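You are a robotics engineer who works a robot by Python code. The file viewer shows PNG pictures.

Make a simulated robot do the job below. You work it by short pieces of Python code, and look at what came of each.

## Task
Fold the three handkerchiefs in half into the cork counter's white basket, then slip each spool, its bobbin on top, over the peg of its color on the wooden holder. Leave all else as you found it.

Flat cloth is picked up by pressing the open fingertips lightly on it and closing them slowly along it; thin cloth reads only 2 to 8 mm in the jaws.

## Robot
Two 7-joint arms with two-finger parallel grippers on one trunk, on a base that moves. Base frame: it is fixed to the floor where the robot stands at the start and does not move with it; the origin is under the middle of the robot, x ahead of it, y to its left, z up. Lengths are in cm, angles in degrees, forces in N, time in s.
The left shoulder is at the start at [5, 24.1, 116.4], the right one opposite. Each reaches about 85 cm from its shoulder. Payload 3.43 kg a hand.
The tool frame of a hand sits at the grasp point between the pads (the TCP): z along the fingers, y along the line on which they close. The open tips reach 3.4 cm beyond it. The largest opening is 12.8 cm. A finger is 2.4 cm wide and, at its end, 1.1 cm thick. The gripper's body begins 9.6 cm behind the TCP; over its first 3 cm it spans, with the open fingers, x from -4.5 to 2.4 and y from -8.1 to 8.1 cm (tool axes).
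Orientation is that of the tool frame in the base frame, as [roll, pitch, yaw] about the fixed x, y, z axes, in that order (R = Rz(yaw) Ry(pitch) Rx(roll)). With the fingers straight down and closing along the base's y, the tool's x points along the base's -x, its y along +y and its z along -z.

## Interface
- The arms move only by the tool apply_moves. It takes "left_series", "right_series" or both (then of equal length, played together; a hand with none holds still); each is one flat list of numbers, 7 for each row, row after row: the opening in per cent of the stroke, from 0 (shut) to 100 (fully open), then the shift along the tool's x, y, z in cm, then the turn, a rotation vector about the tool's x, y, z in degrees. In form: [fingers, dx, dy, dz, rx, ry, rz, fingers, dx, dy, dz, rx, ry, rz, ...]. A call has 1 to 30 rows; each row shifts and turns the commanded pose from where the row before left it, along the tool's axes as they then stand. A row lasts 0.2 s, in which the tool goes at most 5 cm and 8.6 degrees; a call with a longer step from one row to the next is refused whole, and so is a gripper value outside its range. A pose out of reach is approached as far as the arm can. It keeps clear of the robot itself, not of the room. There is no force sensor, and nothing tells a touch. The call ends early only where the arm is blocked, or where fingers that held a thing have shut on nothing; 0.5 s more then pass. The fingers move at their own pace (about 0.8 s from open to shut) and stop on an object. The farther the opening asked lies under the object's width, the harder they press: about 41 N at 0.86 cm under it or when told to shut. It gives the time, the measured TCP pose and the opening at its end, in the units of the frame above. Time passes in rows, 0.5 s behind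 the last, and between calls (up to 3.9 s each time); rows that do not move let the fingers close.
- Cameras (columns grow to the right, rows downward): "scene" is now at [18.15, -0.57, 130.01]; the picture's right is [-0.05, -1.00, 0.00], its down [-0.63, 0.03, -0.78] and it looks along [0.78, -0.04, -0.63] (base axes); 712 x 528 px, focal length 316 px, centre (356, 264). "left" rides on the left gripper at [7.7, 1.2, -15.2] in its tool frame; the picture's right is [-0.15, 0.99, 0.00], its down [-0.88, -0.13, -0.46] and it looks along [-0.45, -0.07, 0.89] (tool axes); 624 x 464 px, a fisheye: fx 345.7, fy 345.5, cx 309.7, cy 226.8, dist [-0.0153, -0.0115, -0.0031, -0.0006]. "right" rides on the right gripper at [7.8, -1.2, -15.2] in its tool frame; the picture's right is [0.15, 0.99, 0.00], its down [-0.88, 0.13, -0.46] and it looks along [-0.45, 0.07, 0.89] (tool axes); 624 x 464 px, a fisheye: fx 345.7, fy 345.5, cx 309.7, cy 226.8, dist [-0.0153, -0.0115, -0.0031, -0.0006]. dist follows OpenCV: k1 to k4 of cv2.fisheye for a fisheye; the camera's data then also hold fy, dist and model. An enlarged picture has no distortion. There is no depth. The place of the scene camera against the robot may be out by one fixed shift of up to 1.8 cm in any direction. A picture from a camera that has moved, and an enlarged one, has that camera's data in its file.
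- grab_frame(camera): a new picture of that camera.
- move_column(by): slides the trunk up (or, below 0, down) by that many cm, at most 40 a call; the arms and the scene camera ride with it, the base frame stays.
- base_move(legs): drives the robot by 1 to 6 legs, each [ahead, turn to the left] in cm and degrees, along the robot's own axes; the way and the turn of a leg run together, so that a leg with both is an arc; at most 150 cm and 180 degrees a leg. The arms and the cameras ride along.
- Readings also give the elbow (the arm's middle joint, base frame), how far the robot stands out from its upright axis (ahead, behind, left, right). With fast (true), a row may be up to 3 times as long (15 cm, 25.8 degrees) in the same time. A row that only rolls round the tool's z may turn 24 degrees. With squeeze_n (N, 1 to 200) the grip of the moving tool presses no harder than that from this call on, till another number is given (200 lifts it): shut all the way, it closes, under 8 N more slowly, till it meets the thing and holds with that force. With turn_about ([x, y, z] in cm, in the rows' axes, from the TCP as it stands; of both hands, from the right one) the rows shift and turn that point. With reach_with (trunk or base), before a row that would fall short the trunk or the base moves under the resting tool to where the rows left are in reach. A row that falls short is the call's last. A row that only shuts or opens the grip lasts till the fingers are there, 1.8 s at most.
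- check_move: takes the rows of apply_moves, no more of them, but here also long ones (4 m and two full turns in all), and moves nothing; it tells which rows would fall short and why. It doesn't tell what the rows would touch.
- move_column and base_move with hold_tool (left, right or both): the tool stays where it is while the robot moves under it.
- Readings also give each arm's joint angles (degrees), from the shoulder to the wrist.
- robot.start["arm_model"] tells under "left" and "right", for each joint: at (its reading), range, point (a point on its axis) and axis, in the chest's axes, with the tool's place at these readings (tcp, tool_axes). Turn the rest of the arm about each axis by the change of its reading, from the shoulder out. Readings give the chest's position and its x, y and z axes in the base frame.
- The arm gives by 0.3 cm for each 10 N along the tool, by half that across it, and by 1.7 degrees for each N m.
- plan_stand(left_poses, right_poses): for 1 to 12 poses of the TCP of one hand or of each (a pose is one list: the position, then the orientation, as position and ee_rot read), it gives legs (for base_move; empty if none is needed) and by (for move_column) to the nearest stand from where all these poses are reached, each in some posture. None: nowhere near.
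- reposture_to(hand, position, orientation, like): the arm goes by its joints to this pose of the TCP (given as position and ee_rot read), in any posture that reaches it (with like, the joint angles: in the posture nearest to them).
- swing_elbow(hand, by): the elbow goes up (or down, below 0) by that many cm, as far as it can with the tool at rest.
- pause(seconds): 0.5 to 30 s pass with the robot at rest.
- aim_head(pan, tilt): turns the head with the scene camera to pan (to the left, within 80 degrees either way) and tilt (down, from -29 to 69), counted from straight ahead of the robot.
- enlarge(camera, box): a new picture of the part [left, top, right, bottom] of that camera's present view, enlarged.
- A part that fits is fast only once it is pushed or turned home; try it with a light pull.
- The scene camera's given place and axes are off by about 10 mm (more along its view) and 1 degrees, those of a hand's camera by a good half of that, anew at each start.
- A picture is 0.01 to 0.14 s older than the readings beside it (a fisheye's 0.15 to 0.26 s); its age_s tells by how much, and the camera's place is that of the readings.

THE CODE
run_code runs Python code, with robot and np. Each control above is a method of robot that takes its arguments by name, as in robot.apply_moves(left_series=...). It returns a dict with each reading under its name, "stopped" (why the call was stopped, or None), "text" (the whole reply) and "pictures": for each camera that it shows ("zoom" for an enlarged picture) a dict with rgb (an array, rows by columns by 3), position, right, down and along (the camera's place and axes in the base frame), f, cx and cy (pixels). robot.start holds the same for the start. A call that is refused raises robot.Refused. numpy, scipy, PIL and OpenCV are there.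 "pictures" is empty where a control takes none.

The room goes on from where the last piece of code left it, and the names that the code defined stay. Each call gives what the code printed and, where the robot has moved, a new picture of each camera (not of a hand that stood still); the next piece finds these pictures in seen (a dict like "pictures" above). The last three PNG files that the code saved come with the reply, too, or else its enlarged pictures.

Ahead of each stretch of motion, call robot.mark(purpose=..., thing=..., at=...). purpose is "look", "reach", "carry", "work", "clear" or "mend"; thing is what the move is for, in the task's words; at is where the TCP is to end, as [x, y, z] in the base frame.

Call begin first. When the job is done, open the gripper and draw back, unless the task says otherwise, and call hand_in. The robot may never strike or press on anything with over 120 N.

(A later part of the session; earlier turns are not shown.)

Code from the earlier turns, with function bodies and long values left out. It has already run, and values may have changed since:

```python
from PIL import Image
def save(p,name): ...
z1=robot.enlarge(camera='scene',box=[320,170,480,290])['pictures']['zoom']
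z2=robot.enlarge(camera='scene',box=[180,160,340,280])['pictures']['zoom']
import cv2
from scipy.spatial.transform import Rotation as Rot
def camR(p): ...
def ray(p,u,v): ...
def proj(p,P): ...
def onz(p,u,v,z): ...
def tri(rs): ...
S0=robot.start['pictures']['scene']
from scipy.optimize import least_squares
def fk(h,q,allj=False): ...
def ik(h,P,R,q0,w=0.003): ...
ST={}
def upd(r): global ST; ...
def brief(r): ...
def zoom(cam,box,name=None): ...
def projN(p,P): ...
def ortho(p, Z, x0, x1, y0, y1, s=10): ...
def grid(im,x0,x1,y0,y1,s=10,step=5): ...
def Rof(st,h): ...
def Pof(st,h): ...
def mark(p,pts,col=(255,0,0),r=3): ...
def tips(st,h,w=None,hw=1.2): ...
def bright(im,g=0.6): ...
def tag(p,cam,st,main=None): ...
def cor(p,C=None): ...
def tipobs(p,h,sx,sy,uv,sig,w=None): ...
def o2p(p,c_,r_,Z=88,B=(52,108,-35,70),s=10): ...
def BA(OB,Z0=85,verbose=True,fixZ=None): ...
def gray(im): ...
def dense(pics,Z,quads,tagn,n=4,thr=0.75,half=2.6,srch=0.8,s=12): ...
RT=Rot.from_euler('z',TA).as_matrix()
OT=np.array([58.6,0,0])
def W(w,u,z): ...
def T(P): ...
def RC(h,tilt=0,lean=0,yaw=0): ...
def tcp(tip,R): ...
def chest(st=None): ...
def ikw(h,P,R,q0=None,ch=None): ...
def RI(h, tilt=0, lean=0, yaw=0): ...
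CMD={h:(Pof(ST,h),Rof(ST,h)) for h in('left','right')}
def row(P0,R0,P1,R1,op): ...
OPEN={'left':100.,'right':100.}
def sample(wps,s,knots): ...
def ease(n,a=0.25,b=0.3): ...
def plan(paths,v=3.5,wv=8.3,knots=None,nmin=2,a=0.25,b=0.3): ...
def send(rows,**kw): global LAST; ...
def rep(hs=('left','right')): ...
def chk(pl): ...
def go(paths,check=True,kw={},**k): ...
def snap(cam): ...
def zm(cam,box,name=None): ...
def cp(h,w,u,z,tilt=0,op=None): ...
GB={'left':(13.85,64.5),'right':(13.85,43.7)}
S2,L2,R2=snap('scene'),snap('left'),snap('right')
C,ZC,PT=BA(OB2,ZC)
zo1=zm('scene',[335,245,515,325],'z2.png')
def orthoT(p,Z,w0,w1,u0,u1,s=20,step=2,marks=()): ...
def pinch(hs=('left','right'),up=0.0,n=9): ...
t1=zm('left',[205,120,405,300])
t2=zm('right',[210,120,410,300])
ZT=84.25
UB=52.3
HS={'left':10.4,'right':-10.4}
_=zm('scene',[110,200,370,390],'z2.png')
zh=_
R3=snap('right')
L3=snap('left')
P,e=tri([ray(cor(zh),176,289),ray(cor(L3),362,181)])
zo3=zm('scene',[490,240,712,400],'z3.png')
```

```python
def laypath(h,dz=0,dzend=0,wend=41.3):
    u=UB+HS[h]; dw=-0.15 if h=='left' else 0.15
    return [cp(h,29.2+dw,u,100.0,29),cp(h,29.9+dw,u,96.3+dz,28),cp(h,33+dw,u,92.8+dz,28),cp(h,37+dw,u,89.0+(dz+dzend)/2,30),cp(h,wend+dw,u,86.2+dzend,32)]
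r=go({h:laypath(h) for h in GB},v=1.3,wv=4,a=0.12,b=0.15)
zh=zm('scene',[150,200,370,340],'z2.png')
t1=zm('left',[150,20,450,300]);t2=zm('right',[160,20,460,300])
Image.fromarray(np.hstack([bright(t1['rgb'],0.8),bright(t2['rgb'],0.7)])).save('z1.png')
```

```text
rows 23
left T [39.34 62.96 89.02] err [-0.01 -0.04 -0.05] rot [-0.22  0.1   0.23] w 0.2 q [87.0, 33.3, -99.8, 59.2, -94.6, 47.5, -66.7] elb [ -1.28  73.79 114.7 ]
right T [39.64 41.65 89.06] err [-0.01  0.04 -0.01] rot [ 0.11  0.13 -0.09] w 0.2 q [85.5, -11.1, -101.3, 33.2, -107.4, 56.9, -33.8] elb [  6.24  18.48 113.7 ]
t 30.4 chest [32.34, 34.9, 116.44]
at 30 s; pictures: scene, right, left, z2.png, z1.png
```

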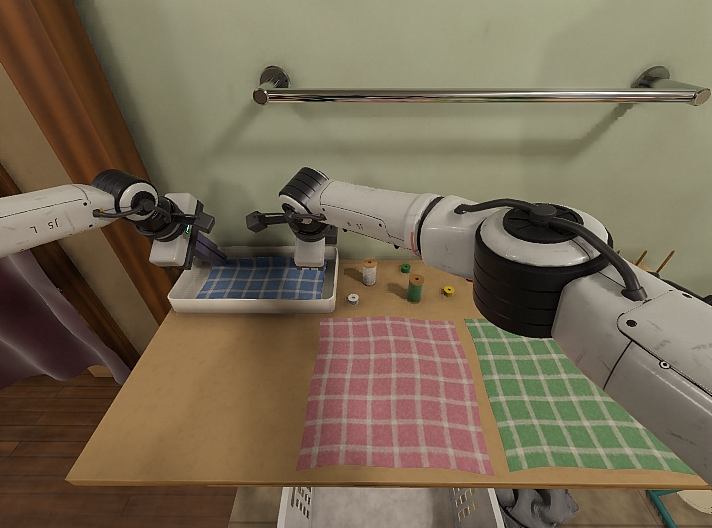

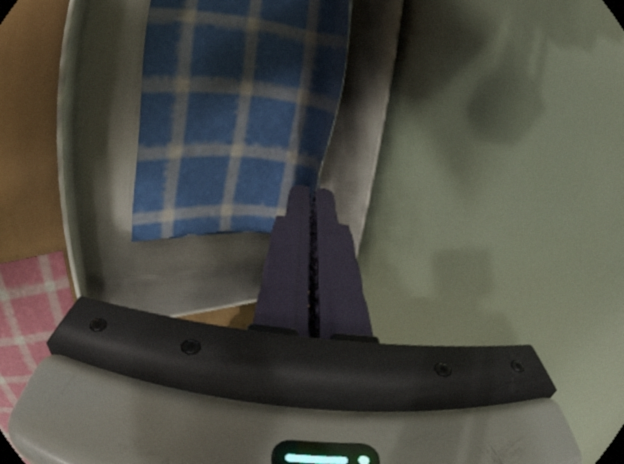

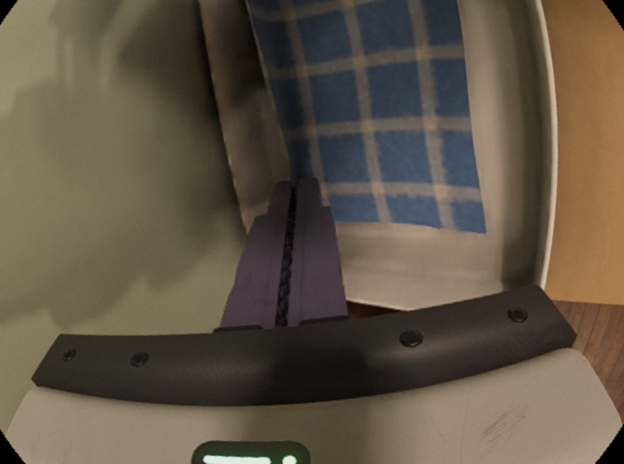

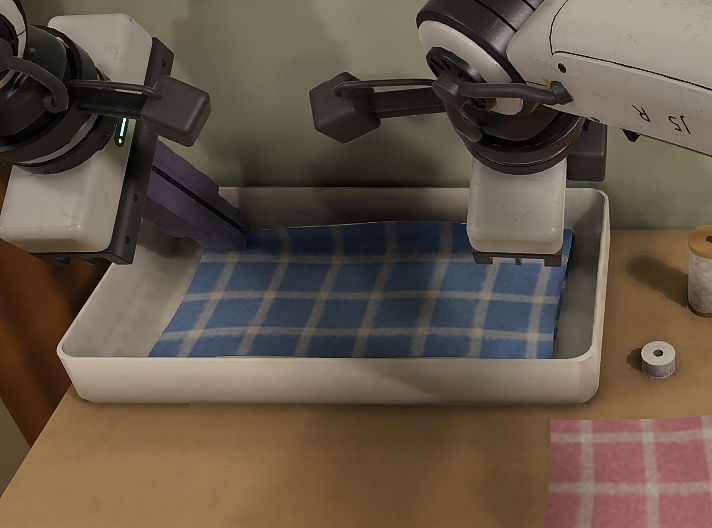

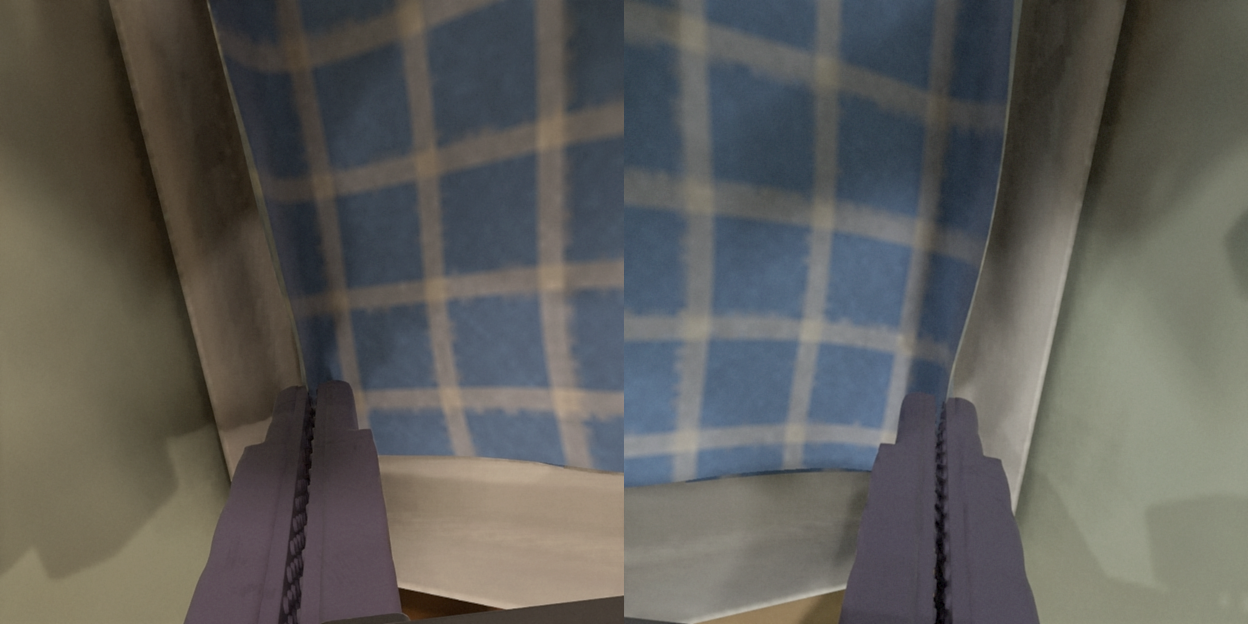

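```python
R4=snap('right');L4=snap('left')
Image.fromarray(np.hstack([orthoT(L4,84.5,25,47,52,70,s=25),orthoT(R4,84.5,25,47,35,53,s=25)])).save('z1.png')
print(T(onz(cor(R4),132,240,84.5)),T(onz(cor(L4),486,233,84.5)))
```

```text
[31.47 40.1  84.5 ] [30.87 64.67 84.5 ]
at 30 s; pictures: z1.png
```

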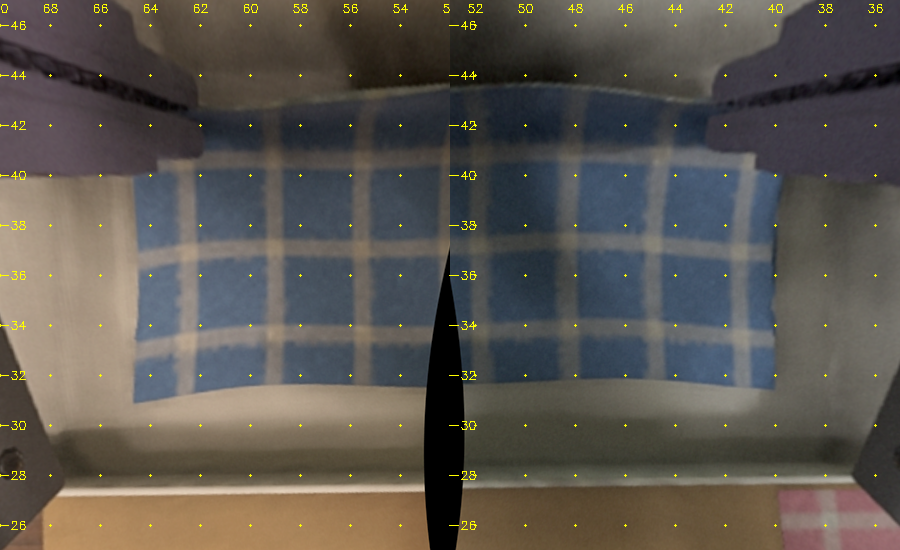

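```python
def release_cloth():
    rows={}
    for h in HS:
        R=CMD[h][1]; d=R.T@(RT@np.array([-0.1,0,0.15]))
        rows[h]=[[14,*d,0,0,0],[14,*d,0,0,0],[14,*d,0,0,0],[14,0,0,0,0,0,0]]
    return send(rows)
def tipT(h): P,R=CMD[h]; return T(P+3.4*R[:,2])
GP={'left':(14.2,37.45),'right':(14.15,16.65)}
robot.mark(purpose='clear',thing='blue handkerchief',at=[float(x) for x in cp('left',37,UB+10.4,93,30)[0]])
release_cloth()
robot.mark(purpose='reach',thing='pink handkerchief',at=[float(x) for x in cp('left',*GP['left'],ZT)[0]])
paths={h:[cp(h,tipT(h)[0]-2,tipT(h)[1],tipT(h)[2]+3.5,31,14),cp(h,33,tipT(h)[1]-2,95,26,20),cp(h,20,GP[h][1]+8,94,8,36),cp(h,*GP[h],ZT+2.5,0,36)] for h in HS}
r=go(paths,v=3.2,wv=6,a=0.3)
zh=zm('scene',[150,200,370,340],'z2.png')
R5=snap('right');L5=snap('left')
Image.fromarray(np.hstack([orthoT(L5,ZC,-1,29,25,43,marks=[GP['left']]),orthoT(R5,ZC,-1,29,11,29,marks=[GP['right']])])).save('z1.png')
```

```text
rows 18
left T [14.16 37.75 90.15] err [-0.04  0.    0.01] rot [-0.19  0.   -0.1 ] w 4.67 q [95.9, 18.8, -102.3, 94.4, -83.2, 74.7, -20.4] elb [  2.2   66.83 119.1 ]
right T [14.11 16.4  90.15] err [-0.04  0.05  0.01] rot [-0.3  0.2  0. ] w 4.58 q [92.2, 49.7, -97.8, 111.7, -89.1, 78.9, -23.7] elb [  0.33 -12.34 117.  ]
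t 35.5 chest [32.32, 34.91, 116.4]
at 35 s; pictures: scene, right, left, z2.png, z1.png
```

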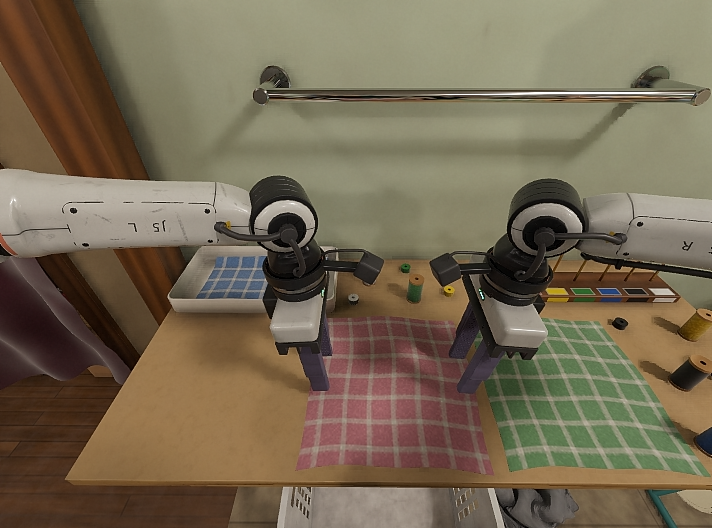

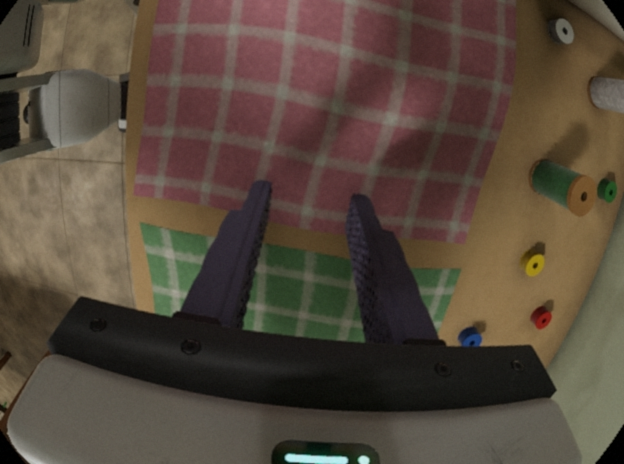

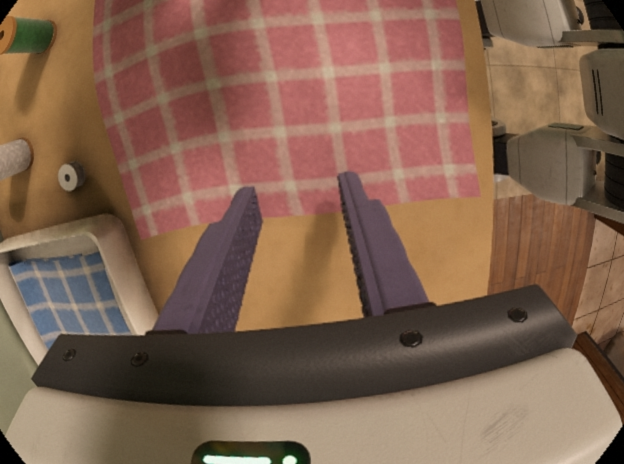

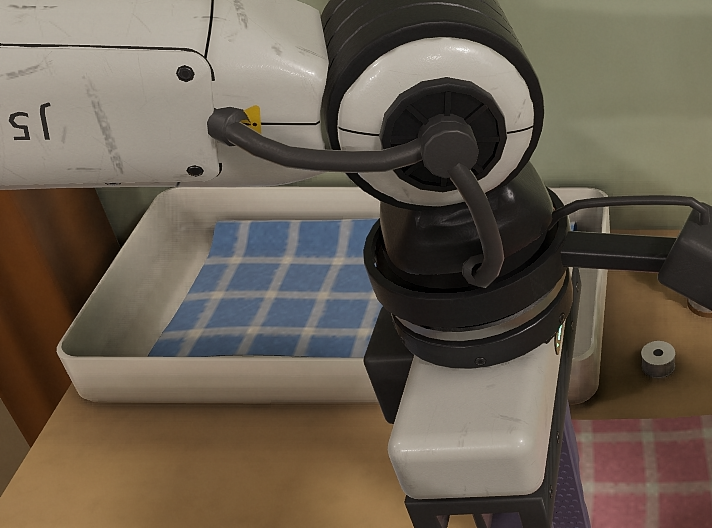

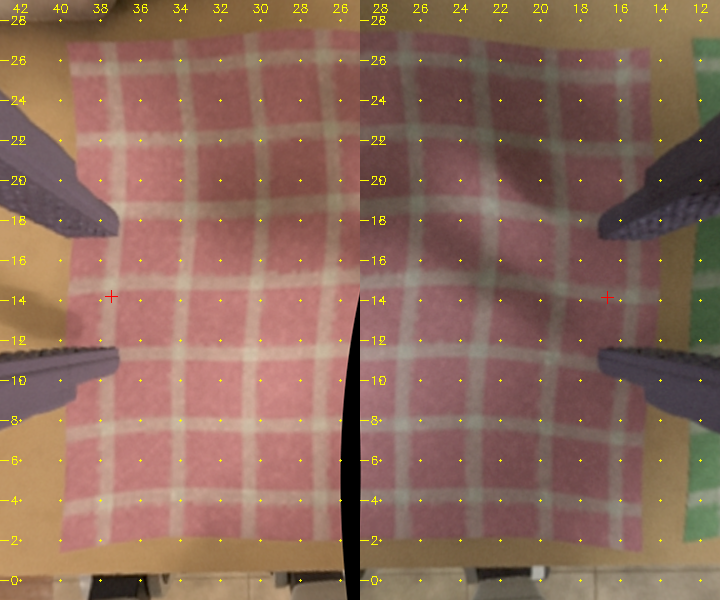

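```python
zr5=zm('right',[440,140,624,360]); zl5=zm('left',[0,0,140,220])
GP={'left':(14.3,37.45),'right':(14.1,16.65)}
r=go({h:[cp(h,*GP[h],ZT-0.22)] for h in HS},v=0.9,b=0.6)
robot.mark(purpose='work',thing='pink handkerchief',at=[float(x) for x in CMD['left'][0]])
r=pinch()
```

```text
rows 5
left T [14.21 37.73 87.65] err [-0.09 -0.02  0.23] rot [ 0.11 -0.1  -0.1 ] w 4.38 q [93.5, 18.3, -103.8, 93.8, -85.8, 72.4, -20.1] elb [  2.43  66.55 117.8 ]
right T [14.08 16.39 87.62] err [-0.02  0.03  0.2 ] rot [-0.2 -0.   0. ] w 4.58 q [90.6, 49.0, -100.6, 110.9, -91.4, 75.7, -23.7] elb [  0.6  -12.01 116.2 ]
t 37.2 chest [32.26, 34.91, 116.38]
left T [14.28 37.67 87.69] err [-0.02 -0.07  0.27] rot [ 0.1  0.4 -0. ] w 0.2 q [93.4, 18.5, -103.6, 93.8, -85.7, 72.1, -20.5] elb [  2.41  66.75 117.7 ]
right T [14.06 16.4  87.62] err [-0.04  0.05  0.2 ] rot [-0.21  0.2   0.1 ] w 0.2 q [90.5, 49.1, -100.6, 111.0, -91.4, 75.6, -23.6] elb [  0.51 -12.12 116.2 ]
t 41.2 chest [32.26, 34.91, 116.38]
at 41 s; pictures: scene, right, left, 077_zoom.png, 078_zoom.png
```

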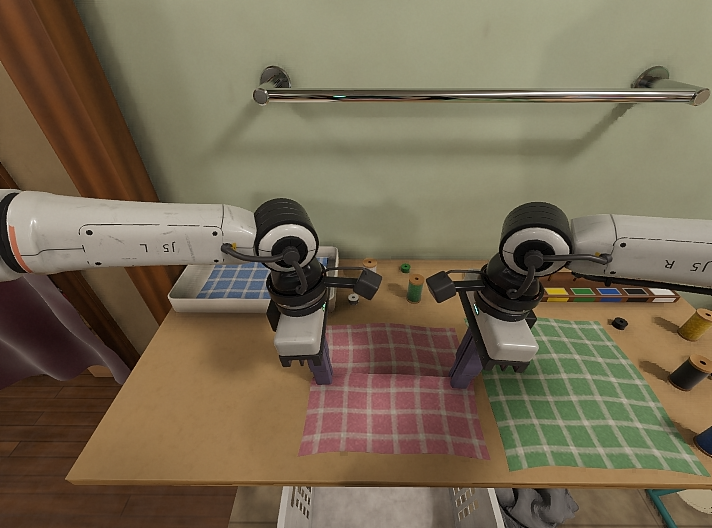

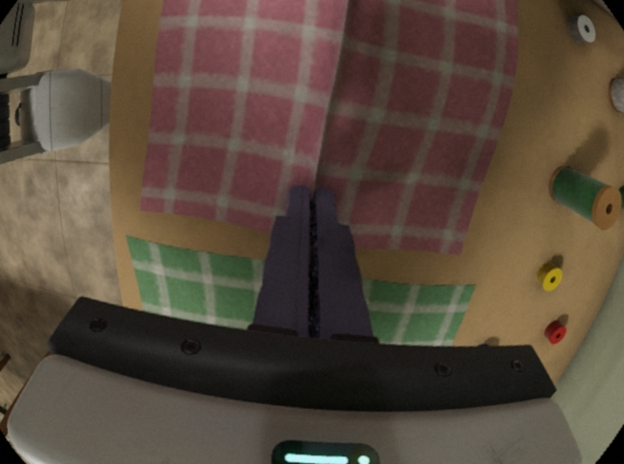

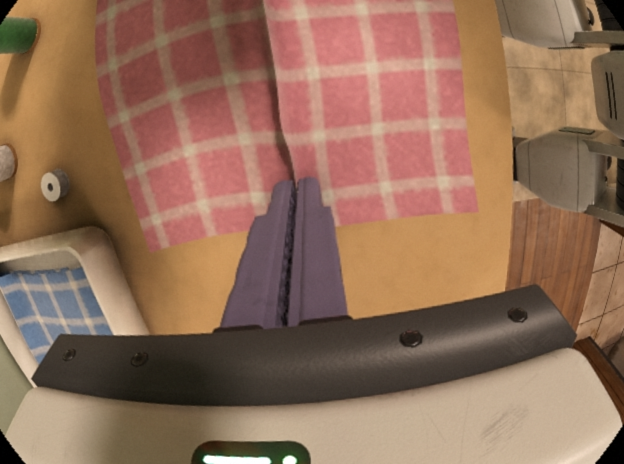

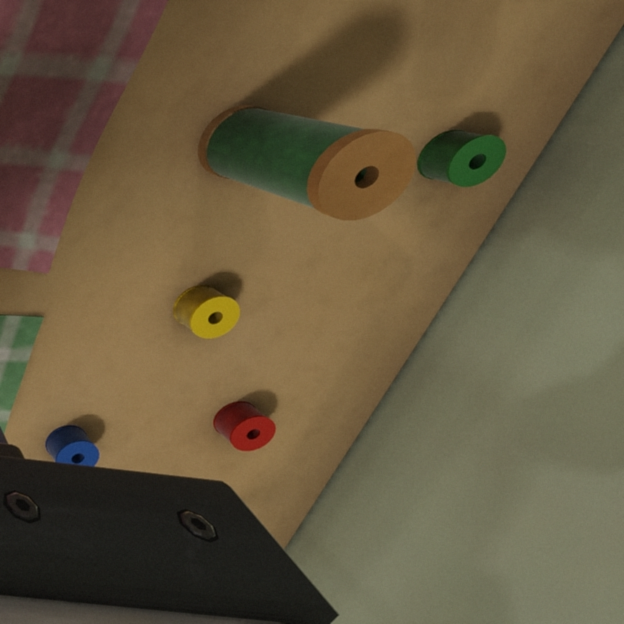

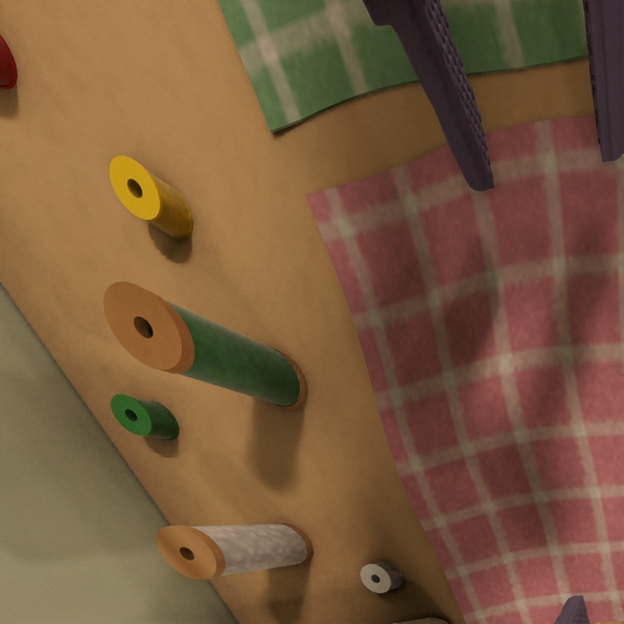

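```python
robot.mark(purpose='carry',thing='pink handkerchief',at=[float(x) for x in cp('left',40.7,UB+10.4,87,32)[0]])
paths={h:[cp(h,*GP[h],90),cp(h,GP[h][0]+0.7,GP[h][1]+1,97,4),cp(h,18,GP[h][1]+13,100,16),cp(h,25,UB+HS[h],100.3,28)] for h in HS}
r=go(paths,v=2.8,wv=5,b=0.35)
if min(ST['left_width'],ST['right_width'])>0.08:
    r=go({h:laypath(h,0.2,0.8,40.8) for h in HS},v=1.3,wv=4,a=0.12,b=0.15)
zh=zm('scene',[150,200,370,340],'z2.png')
R4=snap('right');L4=snap('left')
Image.fromarray(np.hstack([orthoT(L4,84.9,25,47,52,70,s=25),orthoT(R4,84.9,25,47,35,53,s=25)])).save('z1.png')
```

```text
rows 20
left T [ 23.49  63.01 103.24] err [ 0.08  0.01 -0.05] rot [-0.29  0.14 -0.13] w 0.2 q [106.5, 58.1, -97.4, 103.1, -94.3, 70.1, -49.0] elb [-11.51  82.84 121.3 ]
right T [ 23.42  41.64 103.29] err [ 0.01  0.04 -0.  ] rot [-0.01  0.32  0.23] w 0.2 q [105.9, 5.0, -95.5, 84.7, -101.3, 79.4, -4.7] elb [  6.97   9.91 124.8 ]
t 45.7 chest [32.33, 34.9, 116.45]
rows 20
left T [38.9  63.   89.87] err [ 0.05  0.   -0.  ] rot [-0.31  0.3  -0.02] w 0.2 q [87.3, 34.6, -98.5, 61.3, -95.6, 48.8, -65.7] elb [ -1.64  74.36 114.9 ]
right T [39.11 41.65 89.87] err [-0.04  0.04 -0.  ] rot [ 0.42  0.35 -0.07] w 0.2 q [86.9, -9.4, -101.7, 37.1, -107.1, 57.9, -31.9] elb [  6.54  17.61 114.4 ]
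t 50.3 chest [32.33, 34.9, 116.51]
at 50 s; pictures: scene, right, left, z2.png, z1.png
```

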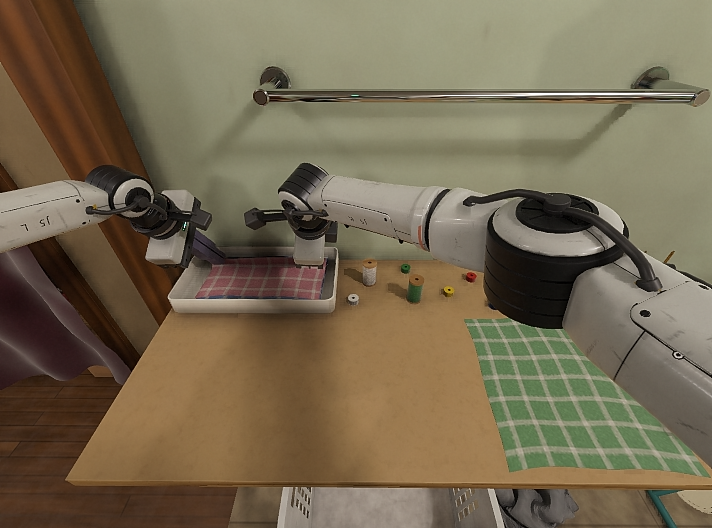

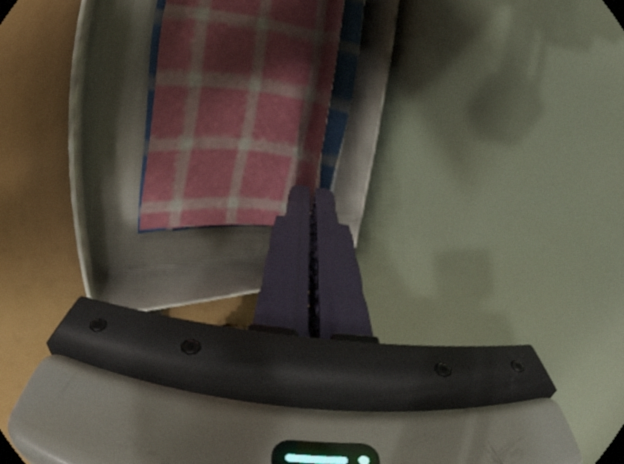

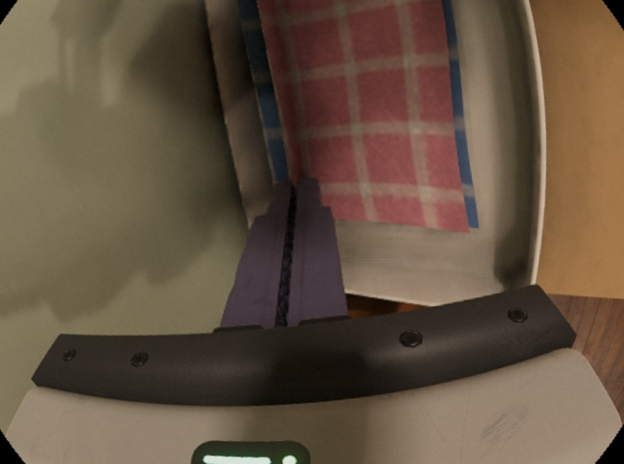

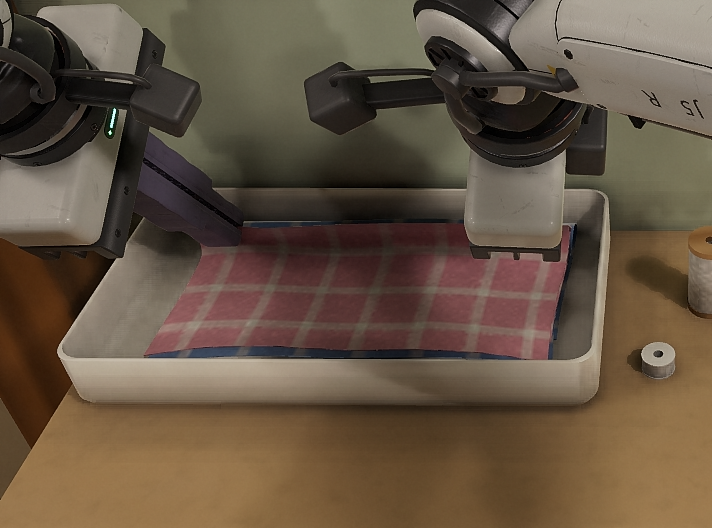

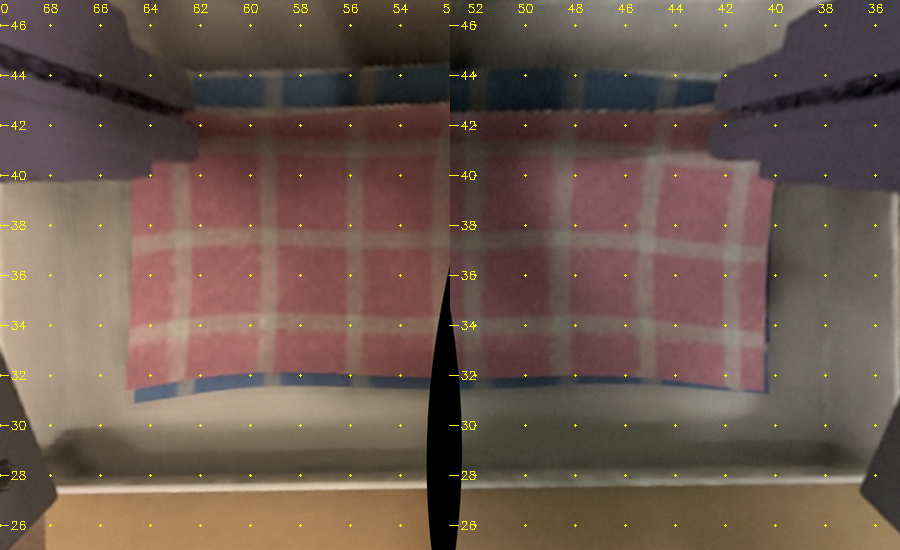

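```python
GG={'left':(14.65,10.45),'right':(14.5,-10.35)}
print({k:T(PT[k])[:2] for k in('gFL','gFR','gBL','gBR')})
paths={h:[cp(h,tipT(h)[0]-2,tipT(h)[1],tipT(h)[2]+3.5,31,14),cp(h,32,tipT(h)[1]-3,96,26,20),cp(h,19,GG[h][1]+20,95,10,36),cp(h,*GG[h],ZT+2.5,0,36),cp(h,*GG[h],ZT,0,36),cp(h,*GG[h],97,3,36)] for h in HS}
print(chk(plan(paths,v=3.2,wv=6)))
for z in(ZT,97):
    P,R,_=cp('left',*GG['left'],z); print(ikw('left',P,R))
print(robot.plan_stand(left_poses=[[*map(float,cp('left',*GG['left'],ZT)[0]),*map(float,Rot.from_matrix(RI('left',0,5)).as_euler('xyz',degrees=True))]])['text'])
```

```text
{'gFL': array([ 2.15, 12.85]), 'gFR': array([  1.93, -12.12]), 'gBL': array([27.07, 12.38]), 'gBR': array([ 26.96, -12.42])}
left hand would fall short: row 12, 13, 14, 15, 16, 17, 18, 19 (row 12: the arm would meet the robot's body; short by 2.6 cm and 1.0 degrees; no clear posture reaches the last pose from here; with reach_with the robot looks for a place from which the rows are in reach)
(array([ 80.98, -21.  , -90.04,  56.17, -97.83,  75.09, -17.33]), np.float64(3.0586789233730682))
(array([100.55, -21.  , -90.01,  55.89, -78.75,  79.35, -17.49]), np.float64(3.088570591158336))
legs: [[0.0, 76.0], [-30.92, 0.0], [0.0, -76.0]]
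by: 0.0
at 50 s; pictures: scene
```

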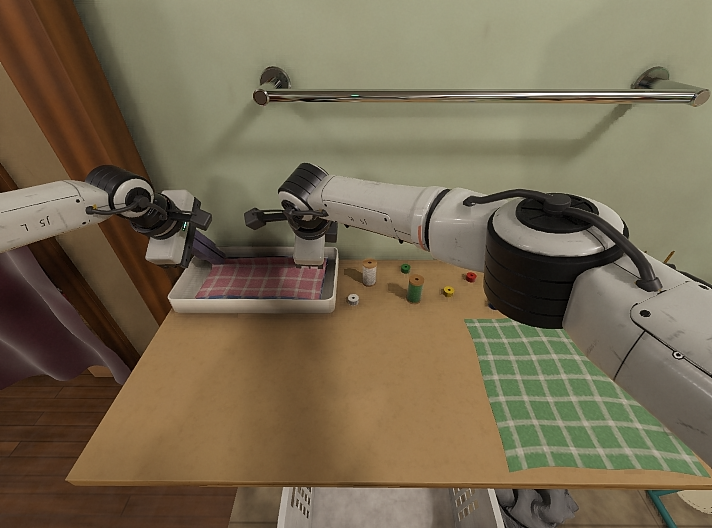

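```python
def chest_rot(dth,fwd=0):
    c,A=chest(); Rz=Rot.from_euler('z',dth,degrees=True).as_matrix(); return c+fwd*(Rz@A)[:,0],Rz@A
for d in(-15,-20,-25):
    for h in HS:
        P,R,_=cp(h,*GG[h],ZT); print(d,h,ikw(h,P,R,ch=chest_rot(d)))
DTH=-22
def about_base(pose,dth):
    c=chest()[0].copy();c[2]=0; Rz=Rot.from_euler('z',dth,degrees=True).as_matrix()
    return (c+Rz@(pose[0]-c),Rz@pose[1],pose[2])
pre={h:about_base(cp(h,GG[h][0]-5,GG[h][1]+2,94,0,36),-DTH) for h in HS}
print({h:T(pre[h][0]) for h in HS})
robot.mark(purpose='clear',thing='pink handkerchief',at=[float(x) for x in cp('left',37,UB+10.4,93,30)[0]])
release_cloth()
robot.mark(purpose='reach',thing='green handkerchief',at=[float(x) for x in cp('left',*GG['left'],ZT)[0]])
paths={h:[cp(h,tipT(h)[0]-2,tipT(h)[1],tipT(h)[2]+3.5,31,14),cp(h,30,tipT(h)[1]-3,96,24,20),pre[h]] for h in HS}
r=go(paths,v=3.2,wv=6,a=0.3)
zh=zm('scene',[150,200,370,340],'z2.png')
def basemove(legs,**k):
    global CMD
    c0,A0=chest()
    r=upd(robot.base_move(legs=legs,**k)); c1,A1=chest()
    if r.get('stopped'): print('STOPPED',r['stopped'])
    for h in CMD:
        CMD[h]=(Pof(ST,h),Rof(ST,h))
    print('base T',T(c1),'heading',np.degrees(np.arctan2(A1[1,0],A1[0,0]))+6.2,'t',ST['clock']); return r
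r=basemove([[0,DTH]]); rep()
```

```text
-15 left (array([  89.29,  -10.83, -100.43,   59.15,  -84.39,   75.89,  -10.17]), np.float64(0.0026984696314659687))
-15 right (array([ 90.06,  54.28, -99.88,  82.72, -83.86,  78.73, -72.9 ]), np.float64(0.0029947562224686133))
-20 left (array([  90.56,   -3.24, -101.58,   66.89,  -84.42,   74.58,   -5.15]), np.float64(0.002868305310199516))
-20 right (array([ 88.92,  45.36, -98.28,  76.45, -83.72,  79.7 , -75.14]), np.float64(0.0027285676907083745))
-25 left (array([  91.69,    4.16, -102.67,   74.02,  -84.79,   73.43,   -0.51]), np.float64(0.003214354551420396))
-25 right (array([ 87.79,  36.32, -96.54,  69.36, -83.96,  80.95, -78.02]), np.float64(0.002503082693816037))
{'left': array([13.93, 28.95, 97.39]), 'right': array([21.81,  9.06, 97.39])}
rows 21
left T [13.91 28.98 97.42] err [-0.02  0.03  0.03] rot [-0.13  0.1   0.3 ] w 4.49 q [101.4, 4.8, -95.7, 85.3, -78.8, 81.2, 6.7] elb [  3.51  59.33 122.5 ]
right T [21.74  9.08 97.44] err [-0.07  0.02  0.05] rot [-0.21 -0.    0.1 ] w 4.49 q [98.0, 50.5, -93.3, 91.0, -80.4, 90.6, -66.7] elb [ -0.13 -12.69 119.3 ]
t 55.8 chest [32.32, 34.9, 116.5]
base T [-29.87  31.89 116.45] heading -17.778777918350023 t 57.4
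left T [ 9.48 12.58 97.39] err [0. 0. 0.] rot [0. 0. 0.] w 4.49 q [102.6, 4.8, -97.0, 85.5, -77.6, 80.1, 6.6] elb [ 11.35  44.59 123.  ]
right T [ 9.19 -8.87 97.39] err [0. 0. 0.] rot [0. 0. 0.] w 4.49 q [100.1, 50.4, -96.3, 91.0, -79.1, 89.2, -66.9] elb [-19.39 -20.61 120.  ]
t 57.4 chest [32.35, 34.93, 116.45]
at 57 s; pictures: scene, right, left, z2.png
```

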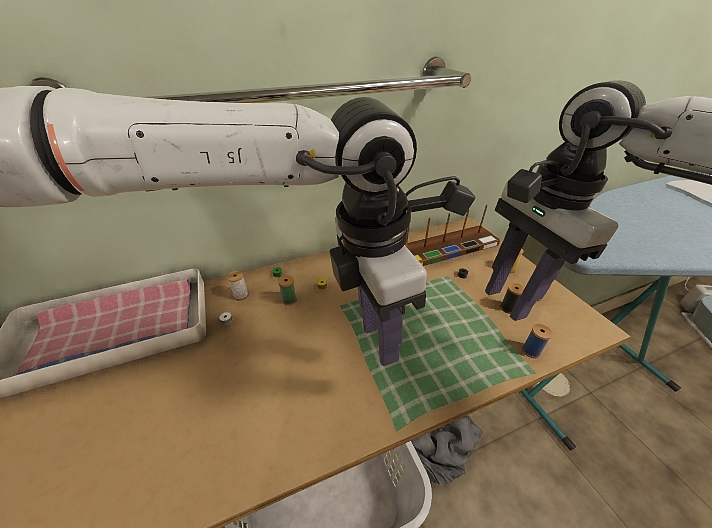

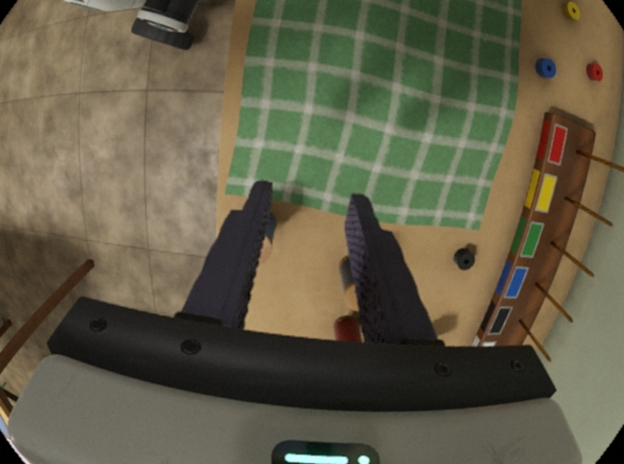

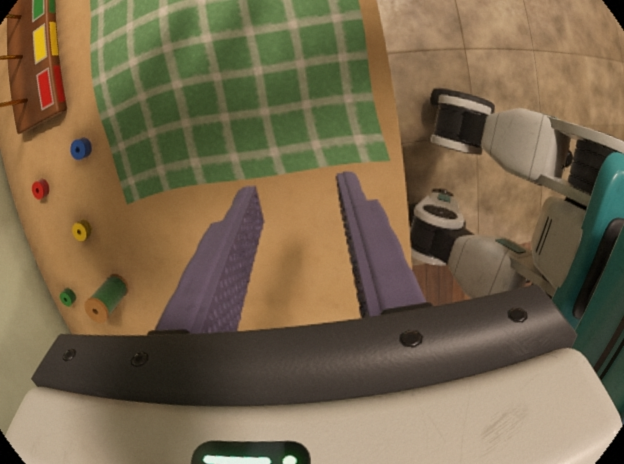

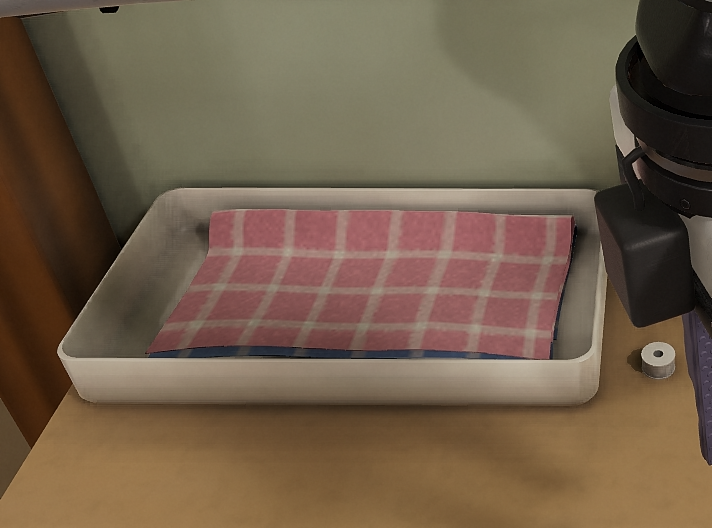

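```python
zk=zm('scene',[0,250,240,400],'z1.png')
S6,L6,R6=snap('scene'),snap('left'),snap('right')
zr6=zm('right',[450,90,624,380],'z2.png'); zl6=zm('left',[0,0,150,330],'z3.png')
zs6=zm('scene',[400,190,600,380])
```

```text
at 57 s; pictures: z1.png, z2.png, z3.png
```

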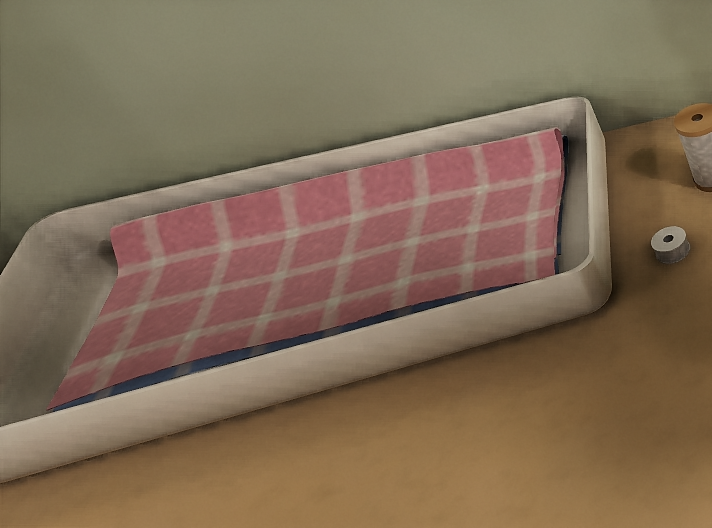

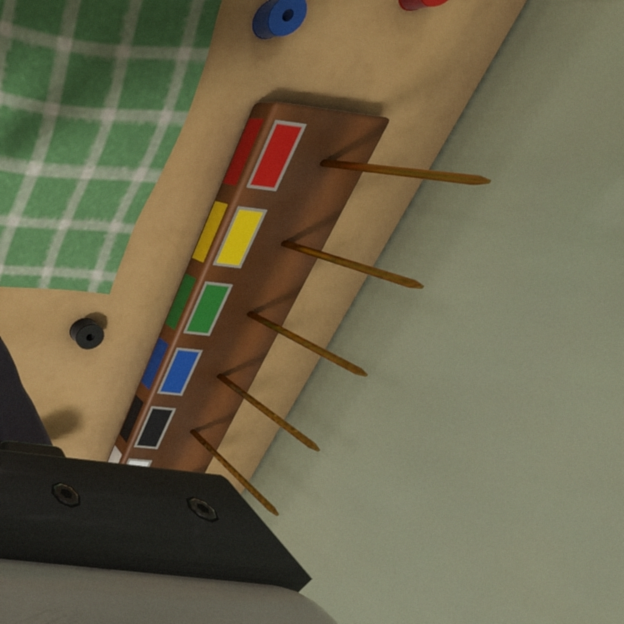

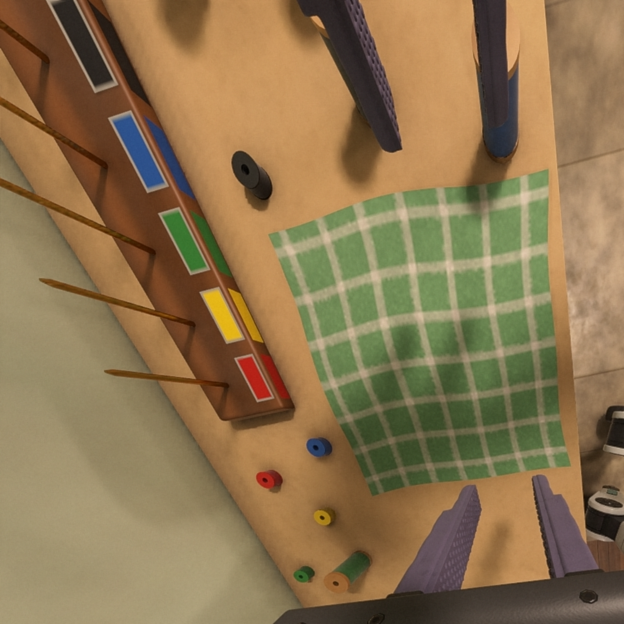

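```python
for a_,b_ in [((210,211),(111,226)),((573,215),(556,127)),((225,255),(153,264)),((550,260),(540,176)),((146,354),(47,409)),((551,358),(554,273))]:
    P,e=tri([ray(cor(zh),*a_),ray(cor(zk),*b_)]); print(T(P),e)
zk2=zm('scene',[160,262,215,335],'z2.png'); zk3=zm('scene',[0,295,80,385],'z3.png')
Image.fromarray(np.hstack([orthoT(L6,ZC,-1,29,-2,16,marks=[GG['left']]),orthoT(R6,ZC,-1,29,-16,2,marks=[GG['right']])])).save('z1.png')
```

```text
[39.8  62.74 88.78] [0.02, 0.02]
[39.23 38.94 89.17] [0.02, 0.02]
[41.19 63.54 84.03] [0.15, 0.15]
[36.24 40.18 87.93] [0.02, 0.02]
[27.79 62.29 87.74] [0.02, 0.02]
[27.71 39.2  87.91] [0.01, 0.01]
at 57 s; pictures: z2.png, z3.png, z1.png
```

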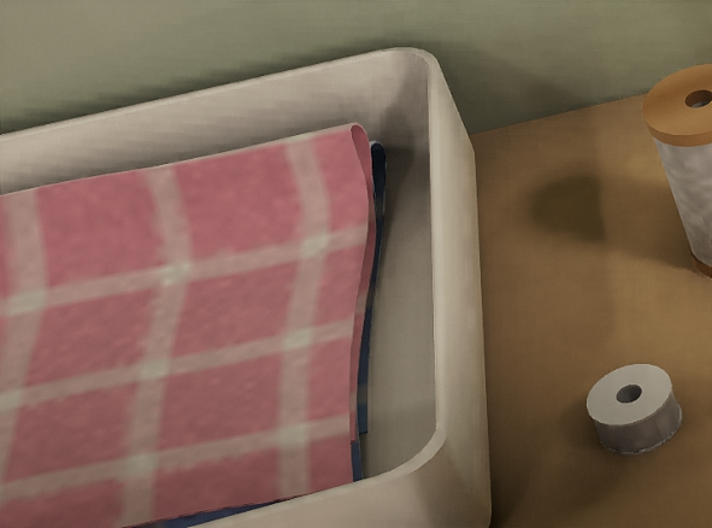

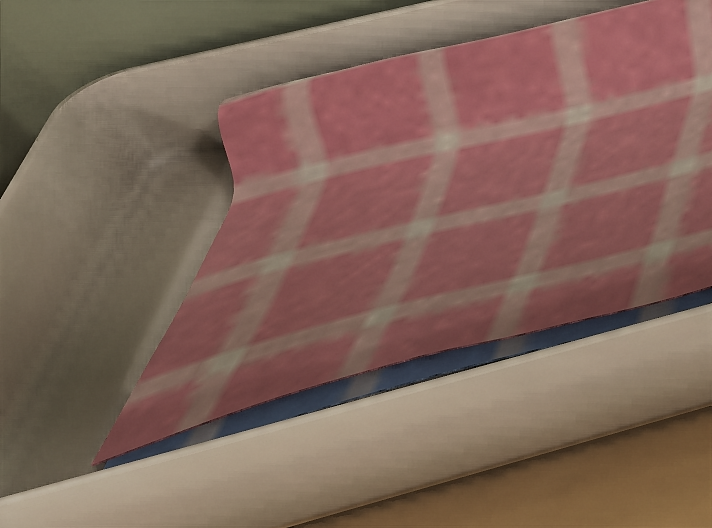

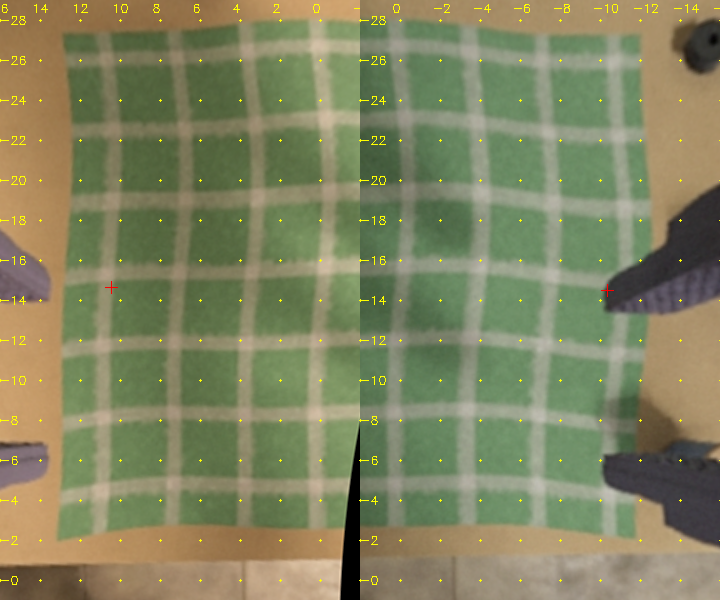

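```python
def onu(p,uv,u):
    o,d=ray(cor(p),*uv); o=T(o); d=RT.T@d; return o+d*(u-o[1])/d[1]
print(onu(zh,(210,211),64.8),onu(zh,(573,215),40.2),onu(zh,(146,354),64.9),onu(zh,(209,252),64.8))
# stands: each picture remembers the registration of the counter frame under which it was taken
REG={0:(RT.copy(),OT.copy())}; STAND=0
STAND_T=[(0,0),(56.5,1)]
def stand_of(p): return [s for t,s in STAND_T if p['st']['clock']>=t][-1]
def corT(p,C=None,reg=None):
    q=cor(p,C); R_,O_=(reg or REG)[stand_of(p)]
    q['position']=R_.T@(q['position']-O_)
    for k in('right','down','along'): q[k]=R_.T@q[k]
    return q
def blob(p,u,v,r=5):
    # centre of a dark hole near (u,v)
    g=cv2.cvtColor(np.asarray(p['rgb']).astype('uint8'),cv2.COLOR_RGB2GRAY).astype(float)
    u0,v0=int(round(u)),int(round(v)); s=g[v0-r:v0+r+1,u0-r:u0+r+1]; hi=np.percentile(s,80); lo=s.min()
    m=np.clip((hi-s)/(hi-lo)*2.5-0.4,0,1); Y,X=np.mgrid[-r:r+1,-r:r+1]; m*=(X**2+Y**2<=r*r)
    return np.array([u0+(m*X).sum()/m.sum(),v0+(m*Y).sum()/m.sum()])
LM={ # landmark: list of (picture,u,v)
'sp_white':[(z2,266,152),(zo1,137,175),(zl5,186,553)],
'sp_green':[(z2,385,191),(zo1,323,240),(zr5,366,177),(zl5,143,326),(zl6,337,582)],
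'bo_white':[(z2,199,257),(zo1,73,314),(zl5,375,579)],
'bo_green':[(z2,420,185),(zo1,280,191),(zr5,478,161),(zl5,131,415),(zl6,301,575)],
'bo_yellow':[(z2,519,243),(zo1,452,283),(zr5,215,318),(zl5,135,188),(zl6,322,518)],
'bo_red':[(z2,620,209),(zo1,541,225),(zr5,253,434),(zl6,265,480)],
'bo_blue':[(z2,645,273),(zo1,635,332),(zr5,77,458),(zl6,317,447),(zr6,287,16)],
'bo_black':[(z1,387,280),(zo3,422,270),(zr6,89,337),(zl6,245,168)],
'sp_black':[(z1,463,338),(zo3,683,403)],
'sp_yellow':[(z1,602,240),(zo3,701,249)],
'pg_red':[(z1,153,60),(zo3,151,39),(zr6,490,181),(zl6,105,371)],
'pg_yellow':[(z1,240,61),(zo3,239,40),(zr6,424,287),(zl6,39,280)],
'pg_green':[(z1,328,63),(zo3,326,40),(zr6,368,375)],
'pg_blue':[(z1,416,64),(zo3,415,40),(zr6,319,450)],
'pg_black':[(z1,504,65),(zo3,503,41),(zr6,278,515)],
'pg_white':[(z1,593,66),(zo3,592,41)],
'pb_red':[(z1,154,177),(zo3,108,137),(zr6,324,163),(zl6,226,384)],
'pb_yellow':[(z1,237,178),(zo3,189,138),(zr6,285,243),(zl6,192,324)],
'pb_green':[(z1,320,179),(zo3,270,138),(zr6,251,314),(zl6,153,251)],
'pb_blue':[(z1,403,180),(zo3,352,139),(zr6,220,376),(zl6,105,166)],
'pb_black':[(z1,486,182),(zo3,433,139),(zr6,194,432),(zl6,46,61)],
'pb_white':[(z1,569,183),(zo3,514,139)]}
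def regof(x,base):
    R_,O_=base; c=chest()[0]*[1,1,0]; Rz=Rot.from_euler('z',x[2],degrees=True).as_matrix()
    return Rz@R_, c+Rz@(O_-c)+np.array([x[0],x[1],0])
def triT(obs,reg=None): return tri([ray(corT(p,None,reg),u,v) for p,u,v in obs])
def register(s,LMs,base):
    def f(x):
        reg={**REG,s:regof(x,base)}; r=[]
        for n,obs in LMs.items():
            P,_=triT(obs,reg)
            for p,u,v in obs:
                o,d=ray(corT(p,None,reg),u,v); r+=list(np.cross(P-o,d))
        return np.r_[r,0.05*x]
    x=least_squares(f,np.zeros(3),loss='soft_l1',f_scale=0.1).x; REG[s]=regof(x,base); return x
print(register(1,LM,REG[0]))
POS={}
for n,obs in LM.items(): POS[n],e=triT(obs); print(n,POS[n],e)
STAND=1; RT,OT=REG[1]
```

```text
[43.27 64.8  86.07] [48.48 40.2  82.04] [31.24 64.9  84.17] [41.4  64.8  83.92]
[-0.13 -0.41  0.75]
sp_white [37.47 30.18 88.73] [0.09, 0.1, 0.16]
sp_green [32.36 21.24 88.91] [0.06, 0.03, 0.09, 0.12, 0.11]
bo_white [31.58 33.42 84.47] [0.03, 0.15, 0.15]
bo_green [41.41 21.99 84.49] [0.12, 0.08, 0.13, 0.11, 0.06]
bo_yellow [33.96 13.97 84.69] [0.14, 0.08, 0.15, 0.1, 0.16]
bo_red [38.46  8.21 84.71] [0.13, 0.02, 0.13, 0.06]
bo_blue [30.58  5.68 84.72] [0.08, 0.04, 0.1, 0.15, 0.12]
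bo_black [ 25.84 -15.52  84.78] [0.01, 0.12, 0.0, 0.12]
sp_black [ 14.68 -17.96  88.92] [0.02, 0.02]
sp_yellow [ 24.05 -26.53  88.9 ] [0.02, 0.02]
pg_red [36.3  -1.63 93.14] [0.07, 0.02, 0.08, 0.02]
pg_yellow [36.35 -6.83 93.15] [0.07, 0.04, 0.08, 0.02]
pg_green [ 36.53 -12.07  93.05] [0.08, 0.02, 0.08]
pg_blue [ 36.5  -17.28  93.1 ] [0.08, 0.03, 0.06]
pg_black [ 36.47 -22.45  93.14] [0.08, 0.05, 0.12]
pg_white [ 36.56 -27.62  93.11] [0.03, 0.03]
pb_red [36.28 -1.68 85.28] [0.1, 0.04, 0.1, 0.05]
pb_yellow [36.38 -6.88 85.24] [0.06, 0.04, 0.09, 0.0]
pb_green [ 36.4  -12.12  85.25] [0.04, 0.04, 0.11, 0.13]
pb_blue [ 36.42 -17.31  85.27] [0.02, 0.02, 0.07, 0.06]
pb_black [ 36.52 -22.54  85.26] [0.08, 0.04, 0.13, 0.07]
pb_white [ 36.6  -27.66  85.24] [0.03, 0.03]
at 57 s; pictures: none, as the robot has not moved
```

```python
def orthoT(p,Z,w0,w1,u0,u1,s=20,step=2,marks=()):
    ws=w1-np.arange(int((w1-w0)*s))/s; us=u1-np.arange(int((u1-u0)*s))/s
    A,U=np.meshgrid(ws,us,indexing='ij'); P=np.stack([A,U,np.full_like(A,Z)],-1)
    uv=projN(corT(p),P).astype('float32'); im=cv2.remap(np.asarray(p['rgb']).astype('uint8'),uv[...,0],uv[...,1],cv2.INTER_CUBIC)
    im=grid(bright(im,0.8),w0,w1,u0,u1,s,step)
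    for w,u in marks: cv2.drawMarker(im,(int(round((u1-u)*s)),int(round((w1-w)*s))),(255,0,0),cv2.MARKER_CROSS,12,1)
    return im
def onT(p,u,v,z): return onz(corT(p),u,v,z)
print([onT(zl6,*uv,ZC) for uv in((570,466),(372,495),(548,169),(269,234))],[onT(R6,*uv,ZC) for uv in((226,193),(478,228))])
GG={'left':(14.65,10.5),'right':(14.5,-10.3)}
r=go({h:[cp(h,GG[h][0]-0.3,GG[h][1],ZT+2.5),cp(h,*GG[h],ZT-0.22)] for h in HS},v=1.8,b=0.6)
R7,L7=snap('right'),snap('left')
Image.fromarray(np.hstack([orthoT(L7,ZC,-1,29,-2,16,marks=[GG['left']]),orthoT(R7,ZC,-1,29,-16,2,marks=[GG['right']])])).save('z1.png')
zr7=zm('right',[440,60,624,380],'z2.png');zl7=zm('left',[0,0,150,330])
```

```text
[array([ 1.86, 13.24, 83.68]), array([27.13, 12.53, 83.68]), array([  1.46, -11.86,  83.68]), array([ 26.69, -12.37,  83.68])] [array([  1.75, -11.68,  83.68]), array([ 26.71, -12.14,  83.68])]
rows 10
left T [14.58 10.78 87.66] err [-0.07 -0.02  0.24] rot [0.1  0.1  0.05] w 4.49 q [91.8, 0.6, -103.1, 70.8, -83.8, 73.3, -2.2] elb [ 11.52  42.15 117.  ]
right T [ 14.46 -10.72  87.62] err [-0.04 -0.12  0.2 ] rot [-0.03  0.    0.35] w 4.49 q [88.7, 39.9, -98.1, 71.6, -83.2, 80.1, -77.4] elb [-14.83 -17.52 115.6 ]
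t 59.7 chest [32.28, 34.93, 116.47]
at 60 s; pictures: scene, right, left, z1.png, z2.png
```

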